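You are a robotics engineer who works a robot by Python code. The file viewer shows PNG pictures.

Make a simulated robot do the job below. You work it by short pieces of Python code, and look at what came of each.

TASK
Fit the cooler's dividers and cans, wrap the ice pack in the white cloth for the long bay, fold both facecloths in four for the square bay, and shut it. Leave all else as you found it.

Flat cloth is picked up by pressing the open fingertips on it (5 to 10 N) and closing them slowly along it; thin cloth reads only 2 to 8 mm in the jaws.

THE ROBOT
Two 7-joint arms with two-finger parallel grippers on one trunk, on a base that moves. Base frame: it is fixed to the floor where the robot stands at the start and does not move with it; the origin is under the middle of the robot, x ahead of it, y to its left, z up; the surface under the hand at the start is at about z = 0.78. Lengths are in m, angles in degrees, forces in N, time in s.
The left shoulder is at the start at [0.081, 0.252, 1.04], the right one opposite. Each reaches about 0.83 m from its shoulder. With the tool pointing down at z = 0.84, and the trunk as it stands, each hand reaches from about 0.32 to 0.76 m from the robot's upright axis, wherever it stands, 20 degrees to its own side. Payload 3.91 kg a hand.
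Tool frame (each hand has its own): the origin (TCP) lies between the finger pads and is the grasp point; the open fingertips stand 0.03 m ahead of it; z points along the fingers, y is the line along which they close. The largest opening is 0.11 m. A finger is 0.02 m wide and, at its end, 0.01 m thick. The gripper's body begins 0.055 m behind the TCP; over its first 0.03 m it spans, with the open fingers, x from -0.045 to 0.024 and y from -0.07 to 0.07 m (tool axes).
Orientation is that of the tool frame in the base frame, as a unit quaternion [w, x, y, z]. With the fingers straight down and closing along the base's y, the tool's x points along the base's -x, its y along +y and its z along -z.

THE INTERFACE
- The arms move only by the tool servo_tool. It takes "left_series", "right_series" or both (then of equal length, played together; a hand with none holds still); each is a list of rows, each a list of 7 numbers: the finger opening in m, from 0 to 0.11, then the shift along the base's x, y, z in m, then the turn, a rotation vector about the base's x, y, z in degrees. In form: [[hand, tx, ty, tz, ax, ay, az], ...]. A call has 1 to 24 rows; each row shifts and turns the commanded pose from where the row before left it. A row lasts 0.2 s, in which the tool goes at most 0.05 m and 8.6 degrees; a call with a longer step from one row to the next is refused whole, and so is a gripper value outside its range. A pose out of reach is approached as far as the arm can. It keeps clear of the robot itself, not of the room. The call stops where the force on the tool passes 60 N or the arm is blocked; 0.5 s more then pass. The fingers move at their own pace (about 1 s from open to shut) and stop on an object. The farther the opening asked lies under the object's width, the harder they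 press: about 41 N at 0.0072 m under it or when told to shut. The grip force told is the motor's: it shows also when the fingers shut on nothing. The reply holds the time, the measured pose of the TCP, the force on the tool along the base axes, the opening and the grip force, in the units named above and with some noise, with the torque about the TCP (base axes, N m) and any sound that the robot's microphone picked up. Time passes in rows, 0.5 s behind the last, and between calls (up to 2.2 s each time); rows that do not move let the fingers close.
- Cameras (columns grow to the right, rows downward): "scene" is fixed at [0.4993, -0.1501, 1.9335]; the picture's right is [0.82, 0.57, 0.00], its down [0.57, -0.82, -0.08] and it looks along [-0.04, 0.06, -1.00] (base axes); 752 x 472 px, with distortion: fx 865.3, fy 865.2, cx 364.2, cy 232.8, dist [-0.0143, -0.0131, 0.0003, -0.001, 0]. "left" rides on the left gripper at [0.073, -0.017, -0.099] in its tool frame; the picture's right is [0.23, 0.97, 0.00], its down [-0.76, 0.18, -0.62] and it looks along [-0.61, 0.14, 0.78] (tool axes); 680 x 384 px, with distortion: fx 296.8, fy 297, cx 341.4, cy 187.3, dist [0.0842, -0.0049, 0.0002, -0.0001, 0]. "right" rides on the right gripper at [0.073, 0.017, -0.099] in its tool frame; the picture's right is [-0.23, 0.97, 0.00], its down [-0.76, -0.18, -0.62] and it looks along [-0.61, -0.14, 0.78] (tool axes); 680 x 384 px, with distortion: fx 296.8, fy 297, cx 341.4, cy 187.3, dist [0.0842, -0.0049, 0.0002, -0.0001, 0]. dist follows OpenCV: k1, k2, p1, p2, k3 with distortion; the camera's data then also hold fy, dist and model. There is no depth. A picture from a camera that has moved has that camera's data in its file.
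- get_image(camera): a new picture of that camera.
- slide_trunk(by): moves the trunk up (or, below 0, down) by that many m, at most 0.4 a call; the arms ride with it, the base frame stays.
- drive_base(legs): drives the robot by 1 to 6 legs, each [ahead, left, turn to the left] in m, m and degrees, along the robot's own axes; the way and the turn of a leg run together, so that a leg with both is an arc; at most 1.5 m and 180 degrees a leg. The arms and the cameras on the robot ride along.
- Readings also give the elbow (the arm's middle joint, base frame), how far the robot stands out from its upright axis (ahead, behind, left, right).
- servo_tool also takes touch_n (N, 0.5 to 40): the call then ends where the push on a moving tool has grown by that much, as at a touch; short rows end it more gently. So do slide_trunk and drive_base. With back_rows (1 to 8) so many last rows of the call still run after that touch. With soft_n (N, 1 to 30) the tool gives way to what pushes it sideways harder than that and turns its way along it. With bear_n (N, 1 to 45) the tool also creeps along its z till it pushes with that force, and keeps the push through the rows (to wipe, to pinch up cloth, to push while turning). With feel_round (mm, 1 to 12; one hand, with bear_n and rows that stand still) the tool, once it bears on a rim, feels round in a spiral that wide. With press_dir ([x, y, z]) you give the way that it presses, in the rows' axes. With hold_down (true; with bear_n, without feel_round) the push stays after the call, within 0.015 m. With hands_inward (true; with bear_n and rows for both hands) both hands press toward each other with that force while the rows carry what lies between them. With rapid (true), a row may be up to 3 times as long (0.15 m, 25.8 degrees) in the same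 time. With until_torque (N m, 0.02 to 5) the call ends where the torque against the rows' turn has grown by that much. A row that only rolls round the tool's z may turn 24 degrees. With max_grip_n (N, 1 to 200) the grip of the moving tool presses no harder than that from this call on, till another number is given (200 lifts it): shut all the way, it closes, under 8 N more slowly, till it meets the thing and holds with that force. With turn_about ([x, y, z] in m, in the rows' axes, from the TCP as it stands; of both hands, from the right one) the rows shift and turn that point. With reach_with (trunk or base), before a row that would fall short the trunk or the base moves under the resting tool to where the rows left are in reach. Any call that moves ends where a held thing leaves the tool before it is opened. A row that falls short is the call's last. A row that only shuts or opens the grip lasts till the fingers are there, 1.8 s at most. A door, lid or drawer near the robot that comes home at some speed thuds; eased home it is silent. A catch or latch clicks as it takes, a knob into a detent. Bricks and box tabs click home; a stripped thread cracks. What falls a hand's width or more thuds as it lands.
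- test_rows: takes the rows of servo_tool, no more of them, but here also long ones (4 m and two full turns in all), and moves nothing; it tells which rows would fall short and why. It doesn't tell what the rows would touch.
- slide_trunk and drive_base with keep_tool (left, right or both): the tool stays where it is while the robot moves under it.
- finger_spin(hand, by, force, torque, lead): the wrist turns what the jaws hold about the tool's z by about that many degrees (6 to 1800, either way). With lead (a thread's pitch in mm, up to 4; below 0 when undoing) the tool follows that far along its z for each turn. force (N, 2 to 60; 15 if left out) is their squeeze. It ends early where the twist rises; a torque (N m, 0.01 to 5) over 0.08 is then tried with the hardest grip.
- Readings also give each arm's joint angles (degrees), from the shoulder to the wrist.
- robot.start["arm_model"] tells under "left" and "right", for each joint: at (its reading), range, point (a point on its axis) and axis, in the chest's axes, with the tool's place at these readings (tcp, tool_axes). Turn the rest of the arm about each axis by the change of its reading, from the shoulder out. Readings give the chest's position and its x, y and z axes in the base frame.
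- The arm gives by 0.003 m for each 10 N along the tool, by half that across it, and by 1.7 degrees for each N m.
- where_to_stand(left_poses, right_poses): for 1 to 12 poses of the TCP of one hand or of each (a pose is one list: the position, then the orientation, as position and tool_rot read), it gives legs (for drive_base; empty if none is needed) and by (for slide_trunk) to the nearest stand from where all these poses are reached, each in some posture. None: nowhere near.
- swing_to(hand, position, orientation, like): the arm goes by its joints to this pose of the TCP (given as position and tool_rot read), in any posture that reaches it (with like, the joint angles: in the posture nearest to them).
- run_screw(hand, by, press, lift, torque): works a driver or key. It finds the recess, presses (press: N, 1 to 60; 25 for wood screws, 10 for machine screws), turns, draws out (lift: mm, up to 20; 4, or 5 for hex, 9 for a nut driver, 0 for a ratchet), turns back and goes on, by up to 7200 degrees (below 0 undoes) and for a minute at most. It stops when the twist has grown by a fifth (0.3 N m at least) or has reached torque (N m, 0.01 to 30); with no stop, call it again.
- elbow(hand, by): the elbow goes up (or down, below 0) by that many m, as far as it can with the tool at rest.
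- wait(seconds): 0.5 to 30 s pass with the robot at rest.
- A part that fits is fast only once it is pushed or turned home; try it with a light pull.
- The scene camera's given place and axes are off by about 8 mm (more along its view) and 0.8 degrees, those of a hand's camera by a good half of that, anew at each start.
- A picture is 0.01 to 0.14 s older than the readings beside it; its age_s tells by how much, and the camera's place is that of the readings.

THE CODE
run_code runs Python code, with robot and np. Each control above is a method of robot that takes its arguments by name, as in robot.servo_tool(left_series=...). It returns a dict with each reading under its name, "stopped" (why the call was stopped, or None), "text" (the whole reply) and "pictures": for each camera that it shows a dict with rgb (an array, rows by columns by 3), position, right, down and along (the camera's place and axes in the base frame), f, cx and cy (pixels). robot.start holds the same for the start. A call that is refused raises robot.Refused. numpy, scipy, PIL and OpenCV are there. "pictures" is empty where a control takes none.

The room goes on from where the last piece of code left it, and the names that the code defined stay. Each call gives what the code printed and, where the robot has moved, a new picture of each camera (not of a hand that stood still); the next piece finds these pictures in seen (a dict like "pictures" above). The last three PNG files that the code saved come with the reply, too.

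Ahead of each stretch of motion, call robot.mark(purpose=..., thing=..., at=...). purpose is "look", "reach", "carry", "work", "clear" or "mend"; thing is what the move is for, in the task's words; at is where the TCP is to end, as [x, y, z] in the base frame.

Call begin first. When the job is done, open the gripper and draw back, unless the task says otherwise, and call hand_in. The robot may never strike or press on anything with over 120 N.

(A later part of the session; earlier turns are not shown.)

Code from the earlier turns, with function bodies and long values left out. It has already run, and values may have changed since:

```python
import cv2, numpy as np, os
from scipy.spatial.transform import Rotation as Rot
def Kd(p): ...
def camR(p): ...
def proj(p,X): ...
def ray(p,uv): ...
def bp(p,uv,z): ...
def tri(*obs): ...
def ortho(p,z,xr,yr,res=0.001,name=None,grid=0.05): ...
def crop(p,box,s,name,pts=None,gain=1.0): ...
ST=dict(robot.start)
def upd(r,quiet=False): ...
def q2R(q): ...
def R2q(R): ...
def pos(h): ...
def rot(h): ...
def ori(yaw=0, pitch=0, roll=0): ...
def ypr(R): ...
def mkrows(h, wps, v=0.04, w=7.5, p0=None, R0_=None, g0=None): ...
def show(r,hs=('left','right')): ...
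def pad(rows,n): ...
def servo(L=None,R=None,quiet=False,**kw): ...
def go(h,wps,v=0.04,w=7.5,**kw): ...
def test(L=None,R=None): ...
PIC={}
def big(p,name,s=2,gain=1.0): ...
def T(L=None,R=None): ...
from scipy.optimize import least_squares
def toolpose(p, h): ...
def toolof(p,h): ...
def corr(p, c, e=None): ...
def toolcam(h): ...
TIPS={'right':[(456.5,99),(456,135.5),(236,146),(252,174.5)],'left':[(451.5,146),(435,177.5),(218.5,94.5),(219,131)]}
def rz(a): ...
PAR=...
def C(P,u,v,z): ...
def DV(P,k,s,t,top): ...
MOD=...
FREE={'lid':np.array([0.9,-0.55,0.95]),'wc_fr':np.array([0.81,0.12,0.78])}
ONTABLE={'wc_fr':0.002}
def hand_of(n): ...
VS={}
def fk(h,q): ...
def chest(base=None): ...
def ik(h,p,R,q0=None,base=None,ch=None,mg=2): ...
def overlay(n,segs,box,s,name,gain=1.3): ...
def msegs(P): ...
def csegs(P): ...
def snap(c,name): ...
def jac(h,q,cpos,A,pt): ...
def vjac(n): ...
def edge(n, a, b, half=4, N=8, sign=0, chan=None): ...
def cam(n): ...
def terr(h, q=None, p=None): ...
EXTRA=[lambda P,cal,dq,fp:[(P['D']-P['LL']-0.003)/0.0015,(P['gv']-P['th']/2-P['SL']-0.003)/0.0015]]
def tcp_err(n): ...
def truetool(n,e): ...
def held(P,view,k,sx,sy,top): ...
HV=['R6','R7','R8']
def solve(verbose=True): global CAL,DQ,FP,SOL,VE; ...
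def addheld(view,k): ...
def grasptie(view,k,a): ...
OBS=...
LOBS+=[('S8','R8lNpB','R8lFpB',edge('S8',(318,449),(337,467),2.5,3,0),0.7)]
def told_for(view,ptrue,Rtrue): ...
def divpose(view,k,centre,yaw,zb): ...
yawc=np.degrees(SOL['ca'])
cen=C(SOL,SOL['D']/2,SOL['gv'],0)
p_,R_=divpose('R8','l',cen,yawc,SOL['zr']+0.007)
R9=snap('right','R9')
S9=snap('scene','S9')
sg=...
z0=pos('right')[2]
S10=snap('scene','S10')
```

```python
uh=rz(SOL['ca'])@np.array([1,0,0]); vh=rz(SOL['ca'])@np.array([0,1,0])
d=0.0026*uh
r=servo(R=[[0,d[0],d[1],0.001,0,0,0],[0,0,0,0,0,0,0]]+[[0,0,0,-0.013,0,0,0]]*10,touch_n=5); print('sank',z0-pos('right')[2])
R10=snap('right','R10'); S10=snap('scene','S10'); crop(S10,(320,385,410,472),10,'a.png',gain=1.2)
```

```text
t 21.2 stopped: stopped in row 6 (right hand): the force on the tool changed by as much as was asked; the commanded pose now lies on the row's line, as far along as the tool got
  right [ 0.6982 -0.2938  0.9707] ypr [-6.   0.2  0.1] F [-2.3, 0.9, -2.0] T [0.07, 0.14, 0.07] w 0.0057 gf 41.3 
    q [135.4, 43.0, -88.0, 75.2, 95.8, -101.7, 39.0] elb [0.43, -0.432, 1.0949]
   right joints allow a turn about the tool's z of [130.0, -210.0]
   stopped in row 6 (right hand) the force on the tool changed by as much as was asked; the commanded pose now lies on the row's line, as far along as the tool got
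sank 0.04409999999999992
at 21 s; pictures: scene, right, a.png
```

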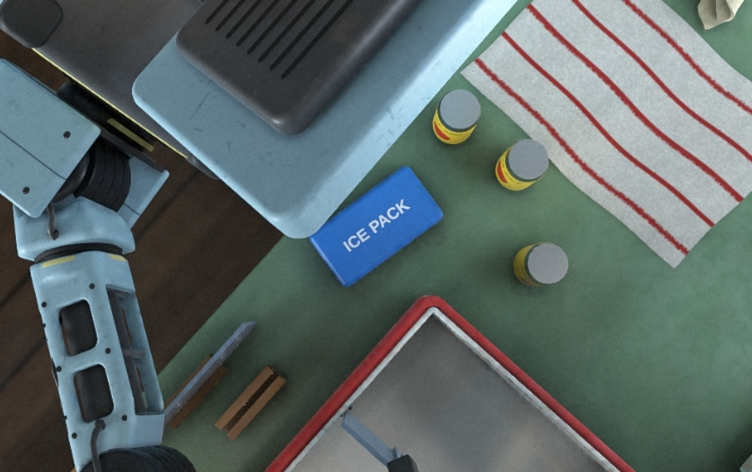

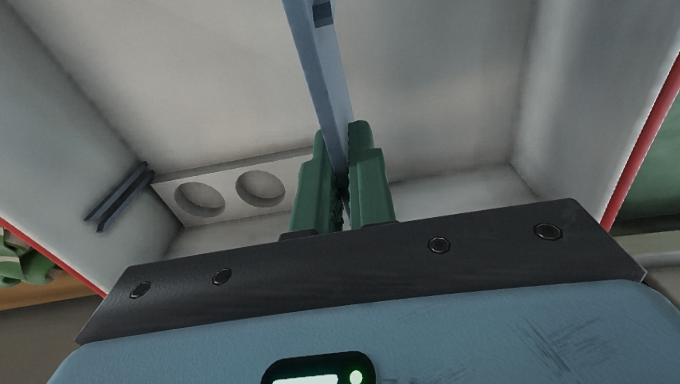

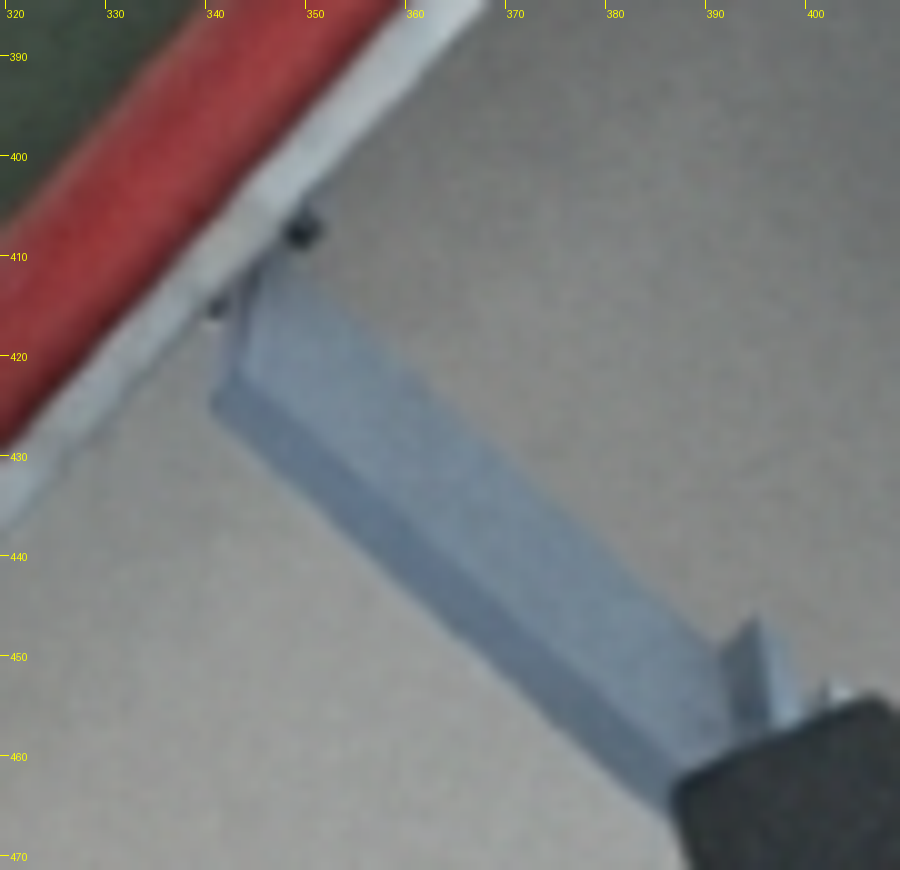

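```python
d=-0.001*uh+0.0007*vh
r=servo(R=[[0,d[0],d[1],0.0,0,0,0.3]]+[[0,0,0,-0.0115,0,0,0]]*8,touch_n=8); print('sank',z0-pos('right')[2])
R10=snap('right','R10'); S10=snap('scene','S10'); crop(S10,(320,385,410,472),10,'a.png',gain=1.2)
```

```text
t 25.9 stopped: stopped in row 9 (right hand): the force on the tool changed by as much as was asked; the commanded pose now lies on the row's line, as far along as the tool got
  right [ 0.6971 -0.2927  0.8863] ypr [-5.8  0.8  0. ] F [-2.1, -0.2, 0.2] T [-0.03, -0.25, -0.08] w 0.0057 gf 41.2 
    q [127.8, 45.4, -90.1, 80.2, 91.9, -92.7, 40.6] elb [0.4261, -0.4429, 1.057]
   right joints allow a turn about the tool's z of [130.0, -210.0]
   stopped in row 9 (right hand) the force on the tool changed by as much as was asked; the commanded pose now lies on the row's line, as far along as the tool got
sank 0.12849999999999995
at 26 s; pictures: scene, right, a.png
```

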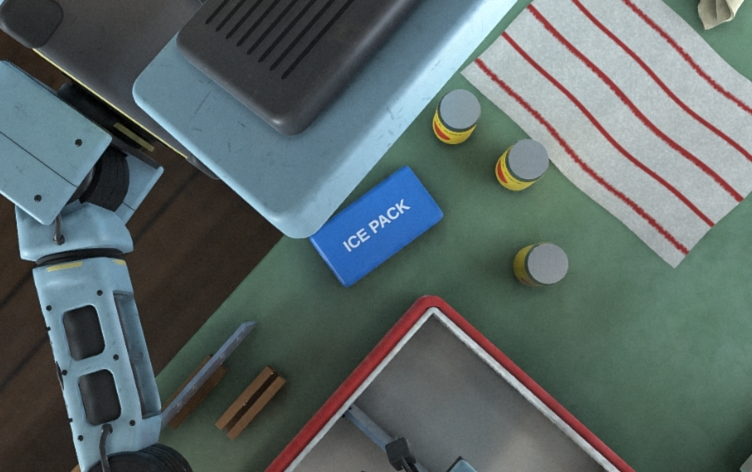

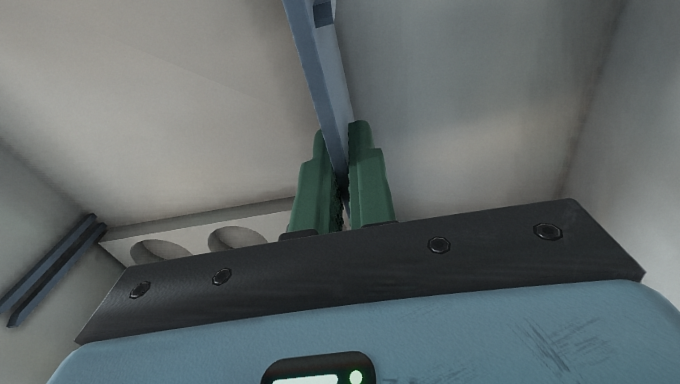

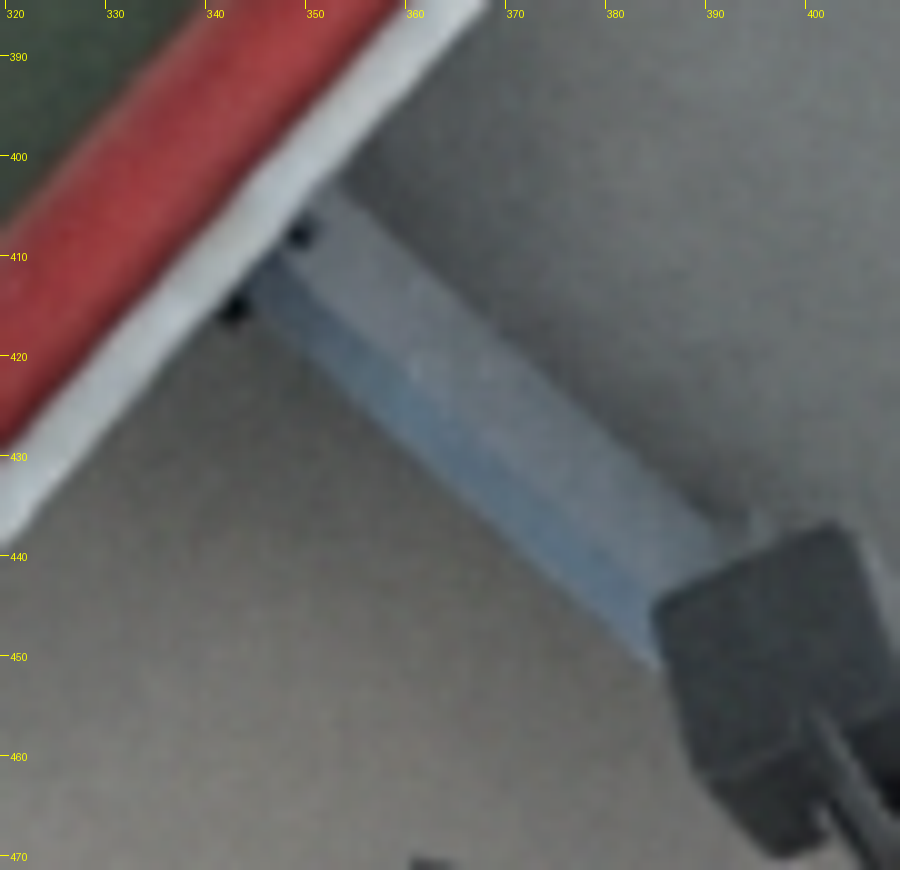

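```python
r=servo(R=[[0,0,0,-0.0015,0,0,0]]*2+[[0,0,0,0,0,0,0]]*2); print('sank',z0-pos('right')[2])
Pl=pos('right'); Rl=rot('right')
e,er=tcp_err('R5')
tgt=np.array([SOL['sx'],SOL['sy'],SOL['dz']-0.006])-e; Rg=Rot.from_rotvec(er,degrees=True).inv()*ori(np.degrees(SOL['sa'])-90)
print(tgt,ypr(Rg))
Rr=mkrows('right',[(Pl+[0,0,0.002],None,0.03,2),(Pl+[0,0,0.085],None,0.035),(tgt+[0.06,0.015,0.10],ori(-82),0.035),(tgt+[0,0,0.06],Rg,0.035)])
t=T(None,Rr); print(len(Rr),t)
if 'every' in t:
    robot.mark(purpose='clear',thing='long divider',at=(Pl+[0,0,0.085]).tolist())
    servo(R=Rr[:5],quiet=True)
    R11=snap('right','R11')
    robot.mark(purpose='reach',thing='short divider',at=(tgt+[0,0,0.06]).tolist())
    servo(R=Rr[5:])
    R12=snap('right','R12'); S12=snap('scene','S12'); big(R11,'a.png'); overlay('R12',msegs(SOL)[8:]+csegs(SOL),(150,0,580,250),3.5,'b.png')
```

```text
t 26.7 stopped: None
  right [ 0.6971 -0.2927  0.8863] ypr [-5.8  0.8  0.2] F [-3.7, 0.4, 5.5] T [-0.01, -0.08, -0.1] w 0.0057 gf 41.1 
    q [127.7, 45.4, -90.0, 80.0, 91.9, -92.7, 40.5] elb [0.4261, -0.4429, 1.057]
   left_mean force [0.46, 0.27, 0.09]
   right_mean force [-3.6, 0.45, 5.3]
   right joints allow a turn about the tool's z of [130.0, -210.0]
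sank 0.12849999999999995
[ 0.37933661 -0.38234596  0.87611176] [-96.3  -0.1  -0.2]
18 every row is in reach
t 31.2 stopped: None
  right [ 0.3806 -0.3821  0.9325] ypr [-96.5  -0.4  -0.3] F [0.0, -0.1, 0.0] T [0.02, 0.0, 0.0] w 0.0348 gf 0.0 
    q [138.5, 99.8, -83.1, 140.2, 105.7, -105.4, 138.9] elb [0.1451, -0.5598, 1.0329]
   right joints allow a turn about the tool's z of [30.0, -310.0]
at 31 s; pictures: scene, right, a.png, b.png
```

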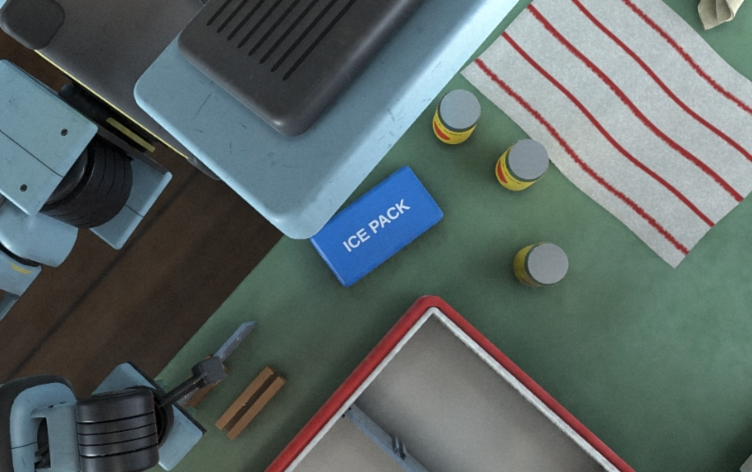

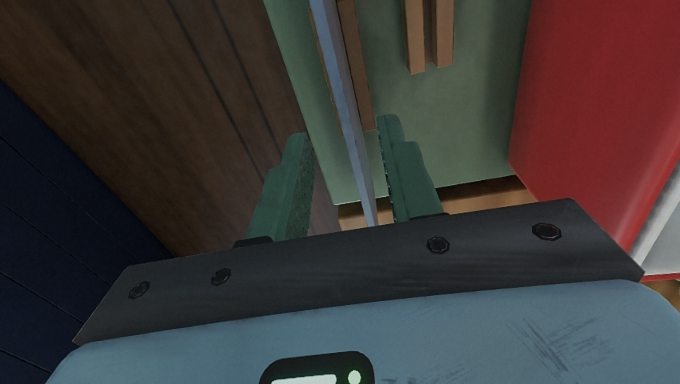

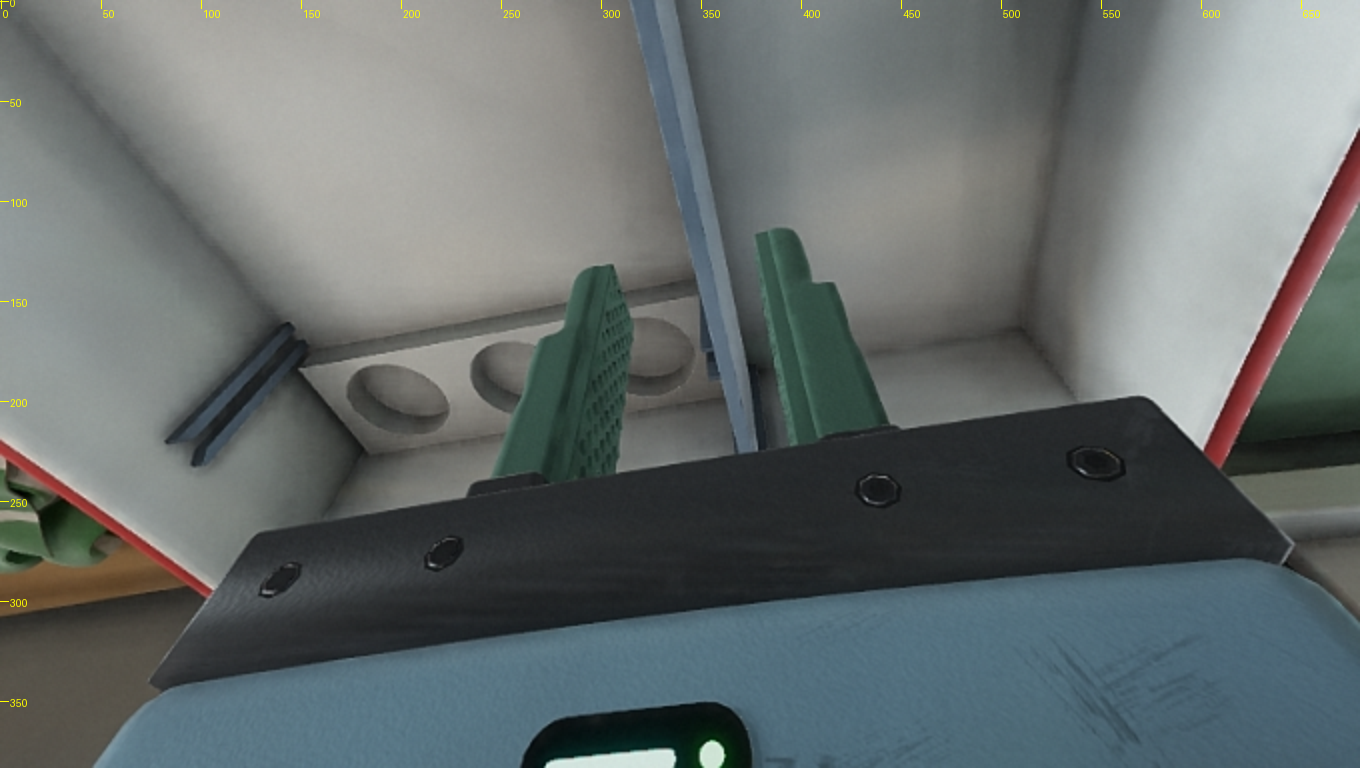

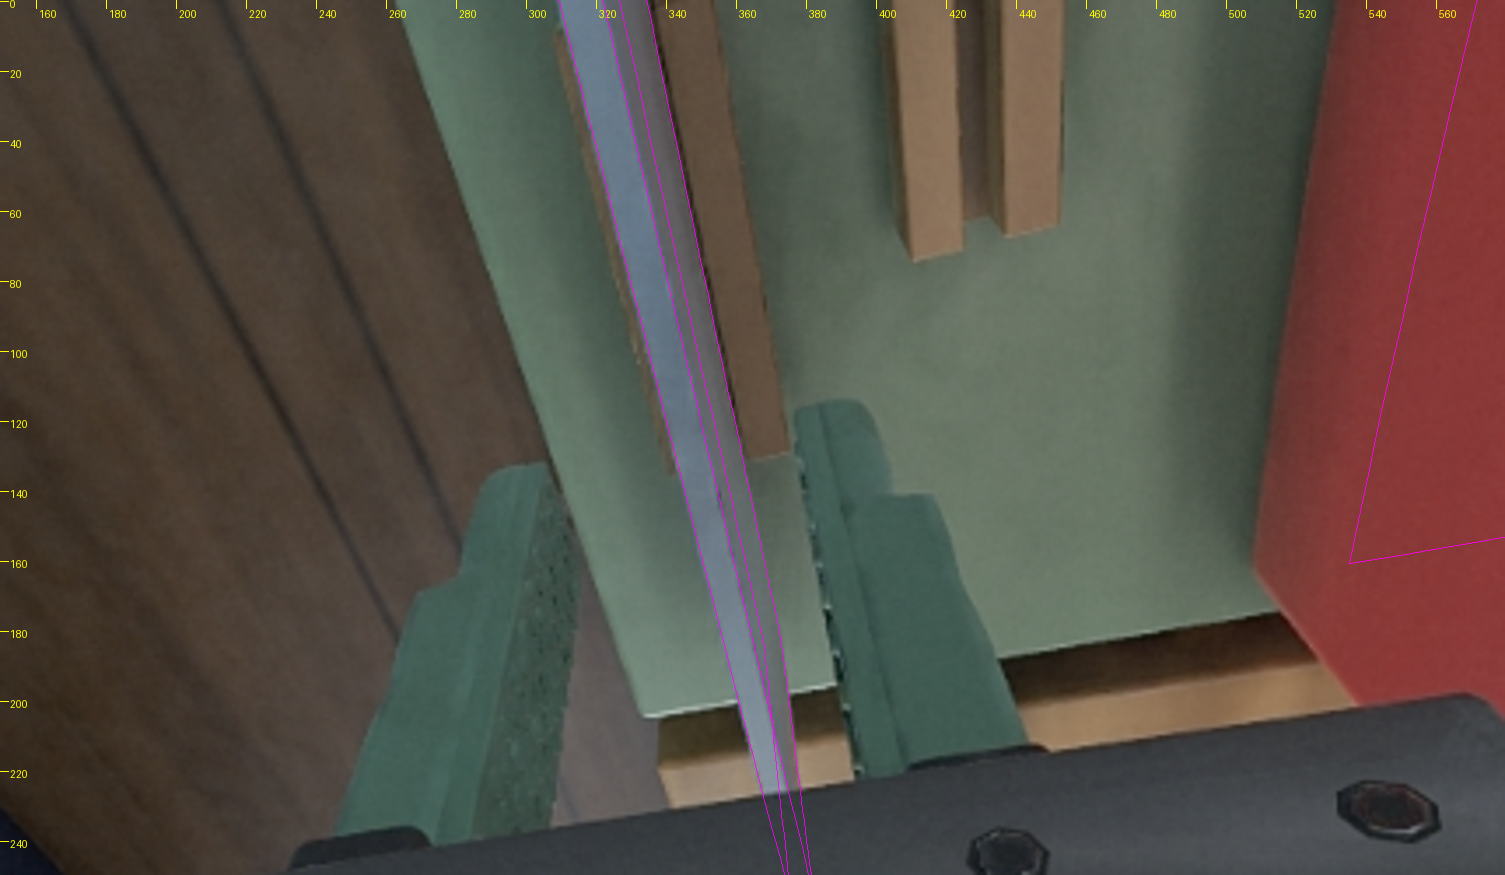

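```python
e,er=tcp_err('R12')
tgt=np.array([SOL['sx'],SOL['sy'],SOL['dz']-0.006])-e; Rg=Rot.from_rotvec(er,degrees=True).inv()*ori(np.degrees(SOL['sa'])-90); print(tgt,ypr(Rg))
Rr=mkrows('right',[(tgt+[0,0,0.025],Rg,0.028,1),(tgt,Rg,0.024,2)]); t=T(None,Rr); print(t)
if 'every' in t:
    robot.mark(purpose='reach',thing='short divider',at=tgt.tolist())
    servo(R=Rr+[[0.0,0,0,0,0,0,0]])
    R13=snap('right','R13'); S13=snap('scene','S13'); crop(R13,(150,0,580,250),3,'a.png',gain=1.3)
    p_=C(SOL,0.165,0.125,1.033); Pg=pos('right')
    Rr=mkrows('right',[(Pg+[0,0,0.03],None,0.0,3),(Pg+[0.025,0,0.152],None,0.0,4),(p_,ori(yawc-90+0.3),0.0)]); print(T(None,Rr))
```

```text
[ 0.38029458 -0.3826759   0.87610084] [-96.3  -0.   -0.2]
every row is in reach
t 32.6 stopped: None
  right [ 0.3806 -0.3833  0.8759] ypr [-95.9  -0.2  -0.3] F [0.1, -0.1, 0.7] T [-0.01, -0.04, 0.0] w 0.0057 gf 41.4 
    q [136.0, 102.7, -94.3, 142.6, 94.9, -96.9, 136.3] elb [0.1291, -0.5579, 1.027]
   right joints allow a turn about the tool's z of [30.0, -300.0]
every row is in reach
at 33 s; pictures: scene, right, a.png
```

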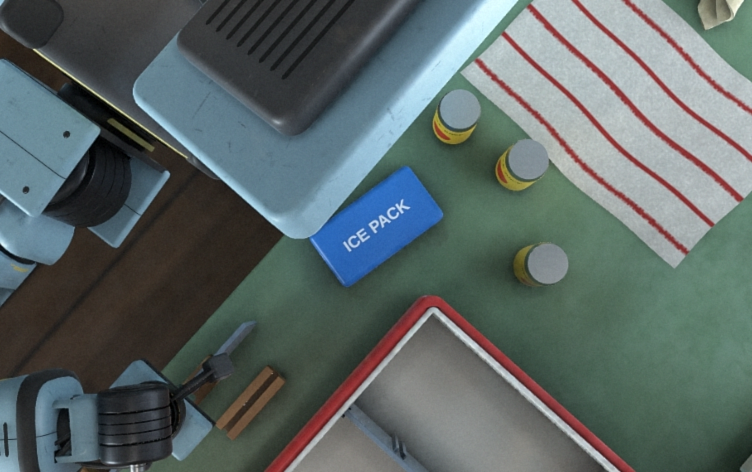

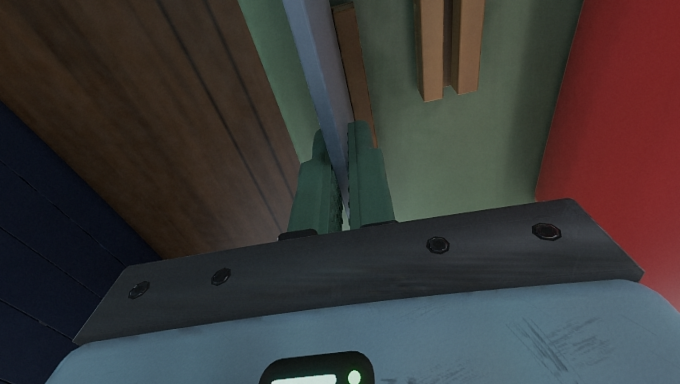

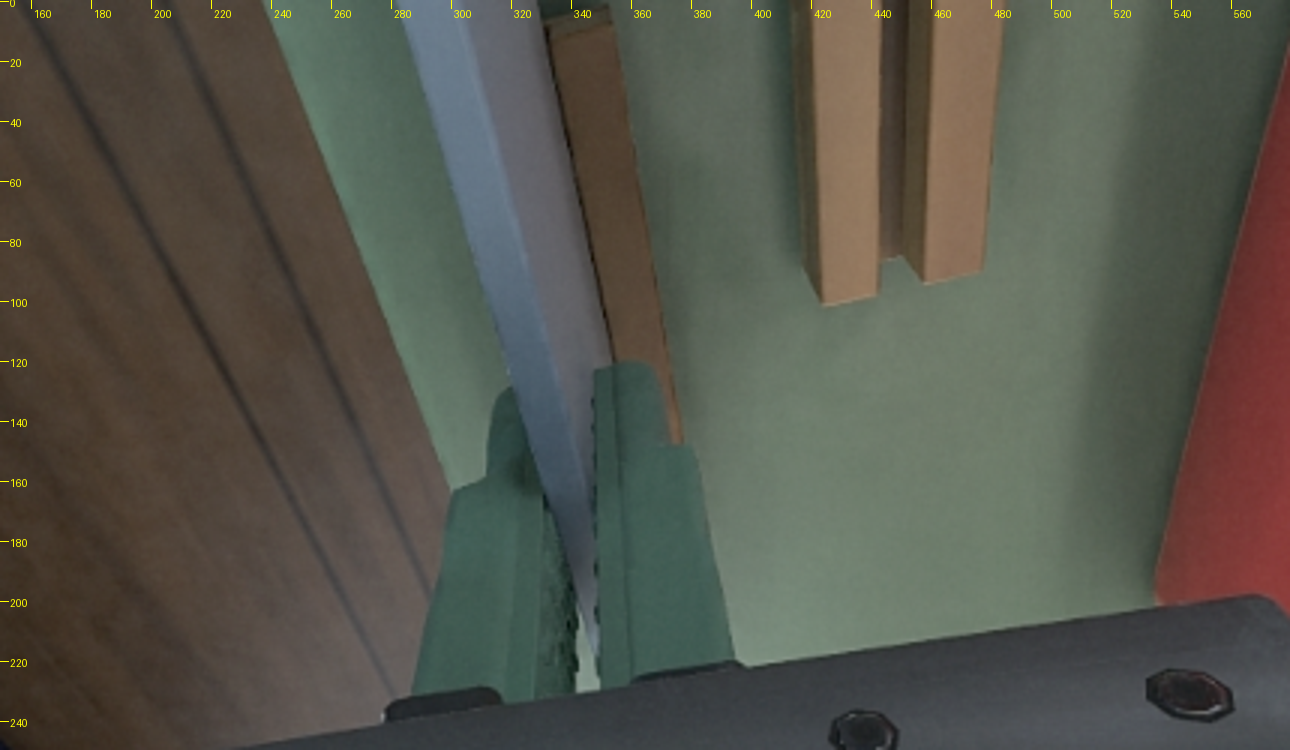

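```python
robot.mark(purpose='carry',thing='short divider',at=p_.tolist())
servo(R=Rr)
R14=snap('right','R14'); S14=snap('scene','S14')
overlay('R14',csegs(SOL),(100,0,680,260),2.6,'a.png'); crop(S14,(330,380,530,472),7,'b.png',gain=1.2); crop(R14,(370,110,490,220),9,'c.png',gain=1.2)
```

```text
t 38.1 stopped: None
  right [ 0.6985 -0.4148  1.0328] ypr [-96.3   0.2   0.1] F [-0.3, 0.1, -1.1] T [-0.01, -0.02, 0.01] w 0.0054 gf 40.8 
    q [-16.0, 140.6, 42.8, 58.1, 124.7, -91.6, 102.7] elb [0.391, -0.423, 1.197]
   right joints allow a turn about the tool's z of [70.0, -280.0]
at 38 s; pictures: scene, right, a.png, b.png, c.png
```

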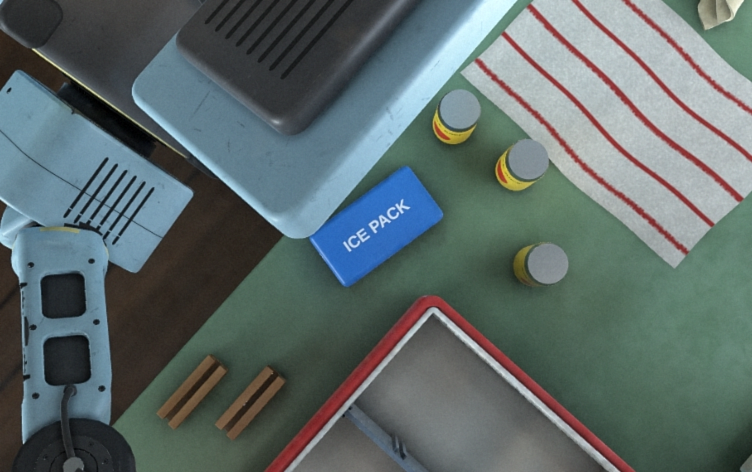

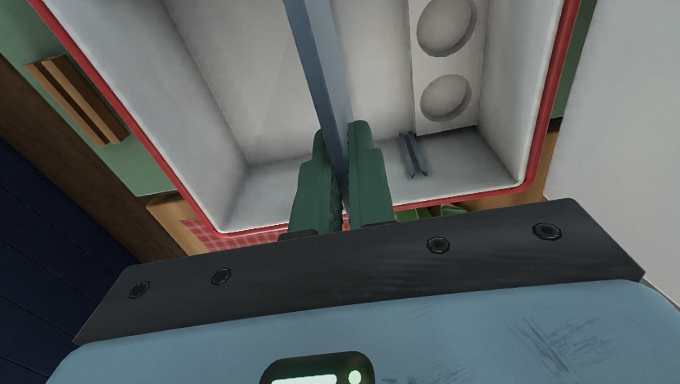

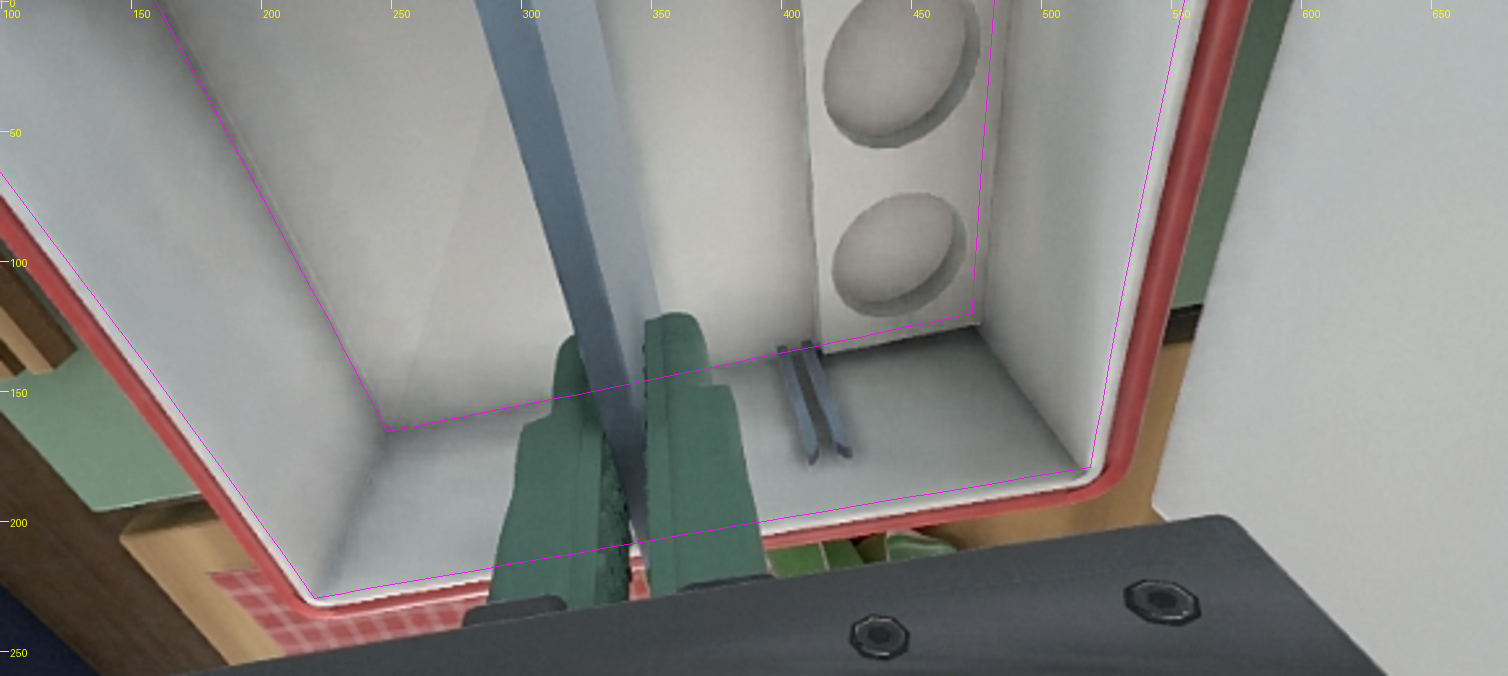

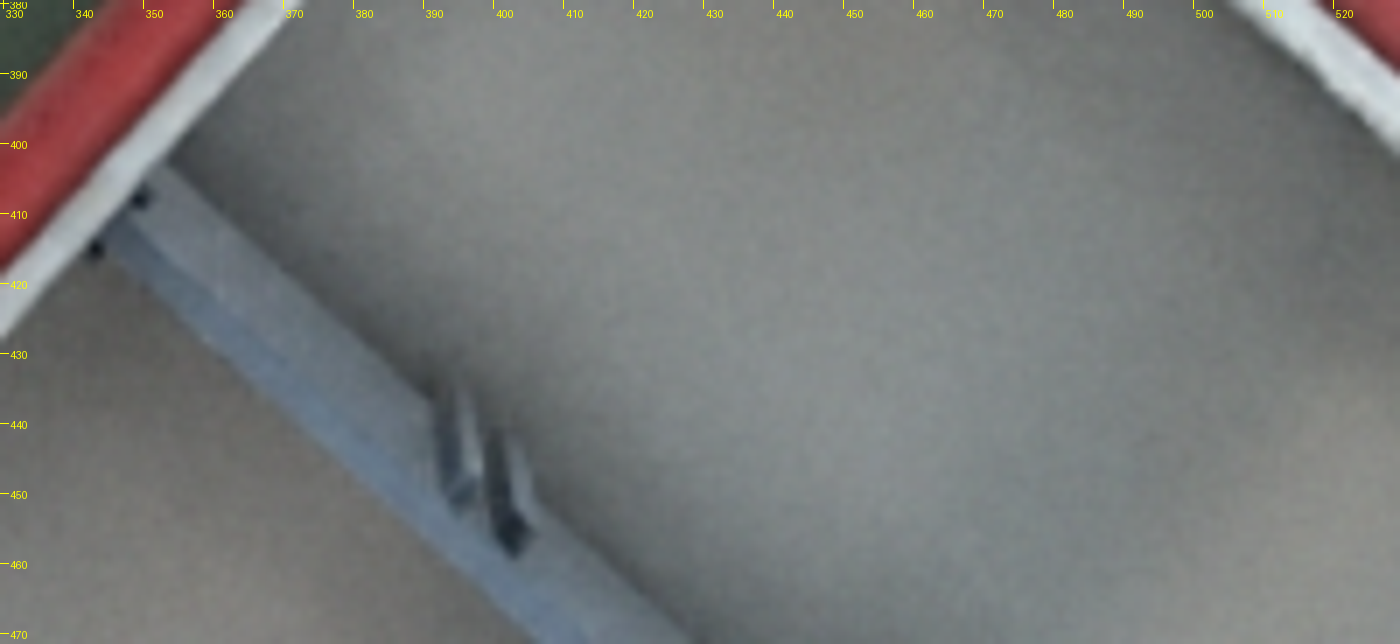

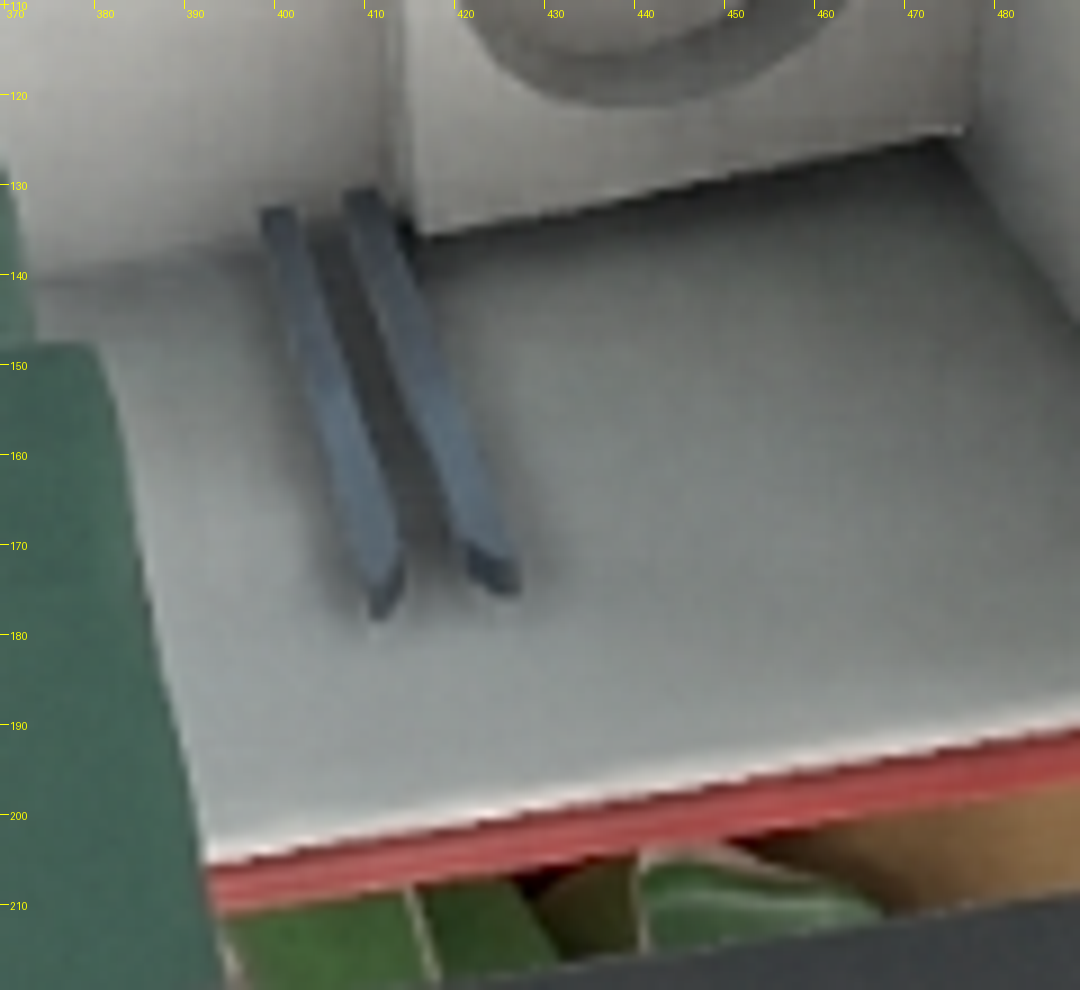

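```python
OBS+=[('R14','hNR',415.9,135.8),('R14','hFR',476.5,124.1),('R14','rnT',411.9,176.7,1),('R14','rfT',425.4,174.3,1),('R14','rnB',400.5,133.4,1),('R14','rfB',409.9,131.4,1),('R14','NR',221,229.1,1),('R14','FR',518,179.5,1.5),('R14','h0',445.3,97.2,1.2),('R14','lid',543,193,1)]
LOBS+=[('R12','sLnT','sRnT',edge('R12',(312.5,12),(364,212),2.5,5,1),1.2),('R12','sLfT','sRfT',edge('R12',(325,12),(371,212),2.5,5,-1),1.5)]
PAR.update(shx=(0,0.01),shz=(-0.006,0.01),shp=(0,0.02))
HV=['R6','R7','R8','R13','R14']
for v in('R13','R14'): addheld(v,'s')
EXTRA.append(grasptie('R13','s','sa'))
EXTRA.append(lambda P,cal,dq,fp:np.r_[(P['_ve']['R13']-P['_ve']['R12'])[:3]/0.0008,(P['_ve']['R13']-P['_ve']['R12'])[3:]/0.002])
VS['R14']=0.002
solve()
yawc=np.degrees(SOL['ca'])
cen=C(SOL,SOL['gu'],(SOL['gv']-SOL['th']/2)/2,0)
p_,R_=divpose('R14','s',cen,yawc-90,SOL['zr']+0.006); print(p_,ypr(R_))
print(T(None,mkrows('right',[(p_+[0,0,0.006],R_,0.0,3),(p_,R_,0.0,1),(p_-[0,0,0.135],R_,0.0,8)])))
```

```text
R0 [] rms 0.25
R1 [('FLf', [-1.3, -2.2]), ('wc_fr', [-0.0, 1.8])] rms 0.54
R14 [('FR', [-1.5, 1.8])] rms 0.8
R2 [('sRfB', [-0.2, 2.2]), ('rfT', [1.0, 0.2])] rms 0.55
R3 [('lRnT', [-1.0, 0.4]), ('rnT', [1.2, 0.1])] rms 0.45
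R4 [] rms 0.46
R8 [('hFL', [-0.3, -1.3])] rms 0.4
S1 [] rms 0.39
S7 [('R7lNmT', [-1.4, 0.8])] rms 1.16
S8 [] rms 0.35
  line S1 NL FL [-0.8, 0.6, 0.6, 0.3, 0.0]
  line R5 lLnT lRnT [0.5, 0.5, 0.3, -0.0, -1.1]
cx=0.5198(1.3), cy=-0.5216(1.9), ca=-0.1190(4.9), zr=0.9165(2.0), zf=0.7956(2.6), W=0.3979(1.9), D=0.2999(1.5), hz=0.0170(1.0), hu=0.2298(1.2), hv0=0.0066(0.7), hv1=0.2323(1.2), gu=0.2177(1.1), gv=0.2444(1.2), gz=0.0898(1.0), gs=0.0069(0.4), gb=0.0060(0.5), gd=0.0031(0.5), lx=0.4495(1.1), ly=-0.3530(1.4), la=-0.1179(5.2), LL=0.2972(1.4), dz=0.8832(1.5), th=0.0054(0.2), sx=0.3804(1.1), sy=-0.3849(1.4), sa=-0.1174(5.2), SL=0.2393(1.2), zt=0.7833(2.0), lt=0.0001(6.4), stl=0.0045(7.1), p1=0.0473(1.0), pp=0.0737(0.9), pu=0.2626(1.5), lhx=-0.0012(1.0), lhz=-0.0071(1.4), lhp=0.0105(4.2), shx=0.0002(1.6), shz=-0.0064(1.7), shp=0.0006(5.1)
scene [-4.9  0.6 18.4] [-0.39 -0.3  -0.34]
right [-0.8  2.1 -5.9] [-0.06 -0.32 -0.16]
left [1.9 1.4 3. ] [-0.06  0.09 -0.22]
{'right': [0.15, 0.21, 0.11, -0.21, -0.06, -0.21, 0.07], 'left': [-0.0, 0.0, -0.0, 0.0, 0.0, -0.0, 0.0]}
R0 [ 0.2 -2.1  1.3] [-0.04 -0.18 -0.39] own [-0.3 -0.6 -0.1] [-0.04  0.01  0.05]
R1 [-2.  -2.1  1.5] [ 0.23 -0.06 -0.47] own [-1.3 -0.1  0. ] [ 0.02  0.06 -0.06]
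R12 [ 0.6 -2.1  1. ] [-0.07 -0.15 -0.47] own [ 0.1 -0.  -0. ] [ 0.   -0.01  0.01]
R13 [ 0.8 -2.1  0.8] [-0.13 -0.13 -0.48] own [ 0.1 -0.  -0. ] [ 0.   -0.    0.01]
R14 [0.1 1.2 3. ] [-0.14 -0.14  0.01] own [-0.1  0.1  0.3] [-0.   -0.    0.03]
R2 [ 0.2 -2.   1.7] [ 0.15 -0.16 -0.5 ] own [ 0.1  0.4 -0.2] [ 0.01  0.   -0.02]
R3 [-0.4 -2.6  2.1] [ 0.11 -0.15 -0.51] own [-0.5 -0.1  0.2] [-0.03  0.01 -0.04]
R4 [ 1.4 -2.3  1.6] [-0.04 -0.2  -0.43] own [ 0.7 -0.1  0.3] [-0.   -0.03  0.04]
R5 [ 1.5 -2.5  1.1] [-0.13 -0.17 -0.49] own [ 0.4 -0.2 -0.1] [-0.   -0.01 -0.01]
R6 [ 1.4 -2.5  1.1] [-0.13 -0.17 -0.49] own [ 0.3 -0.3 -0. ] [-0.   -0.01 -0.01]
R7 [ 0.8 -0.6  1.4] [ 0.08 -0.18 -0.45] own [ 0.6  1.6 -0.1] [ 0.03 -0.01 -0.02]
R8 [-0.5 -2.7  1.7] [ 0.07 -0.02 -0.47] own [-0.1 -0.3 -0.1] [ 0.01  0.05 -0.01]
[ 0.74998231 -0.4286244   1.01285924] [-96.8  -0.1  -0.2]
right hand would fall short: row 3 (row 3: joint 2 at its end (1 is at the shoulder); short by 0.006 m and 0.0 degrees; another posture of the arm reaches the last pose; with reach_with the robot looks for a place from which the rows are in reach)
at 38 s; pictures: scene
```

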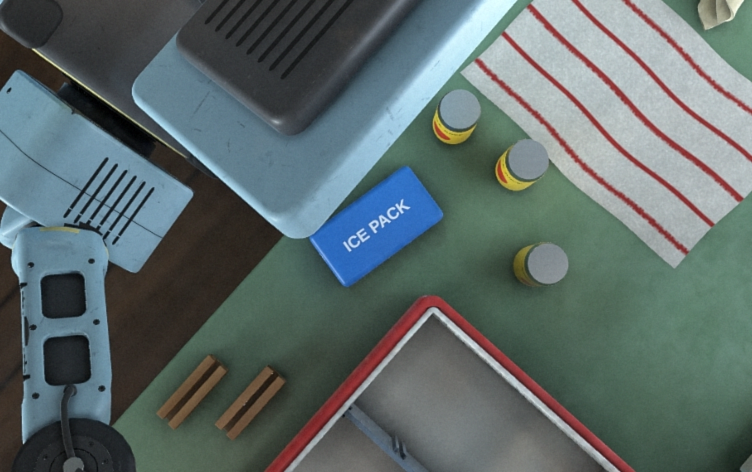

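```python
robot.mark(purpose='carry',thing='short divider',at=p_.tolist())
r=upd(robot.drive_base(legs=[[0.045,0.0,0]])); show(r,['right']); print(ST['robot x, y, heading'])
Rr=mkrows('right',[(p_,R_,0.0,3)]); t=T(None,Rr+[[0,0,0,-0.13,0,0,0]]); print(t)
if 'every' in t:
    servo(R=Rr)
    R15=snap('right','R15'); S15=snap('scene','S15'); VE['R15']=VE['R14']
    crop(R15,(180,120,330,260),8,'a.png',gain=1.2); crop(R15,(350,0,520,230),5,'b.png',gain=1.2); overlay('R15',csegs(SOL),(100,0,680,260),2.6,'c.png')
```

```text
t 39.4 stopped: None
  right [ 0.7448 -0.4153  1.0315] ypr [-96.3   0.3   0. ] F [0.2, 0.2, -1.2] T [-0.02, 0.01, 0.0] w 0.0054 gf 41.1 
    q [-16.1, 140.6, 42.7, 57.9, 124.7, -91.6, 102.5] elb [0.436, -0.4222, 1.197]
[0.1375, 0.0267, -0.1]
every row is in reach
t 40.5 stopped: None
  right [ 0.7492 -0.4287  1.0133] ypr [-96.9  -0.1  -0.3] F [0.0, 0.1, -1.1] T [-0.01, 0.0, 0.01] w 0.0054 gf 41.5 
    q [-18.6, 140.1, 42.5, 55.7, 124.7, -90.4, 100.7] elb [0.4422, -0.4249, 1.186]
   right joints allow a turn about the tool's z of [70.0, -270.0]
at 40 s; pictures: scene, right, left, a.png, b.png, c.png
```

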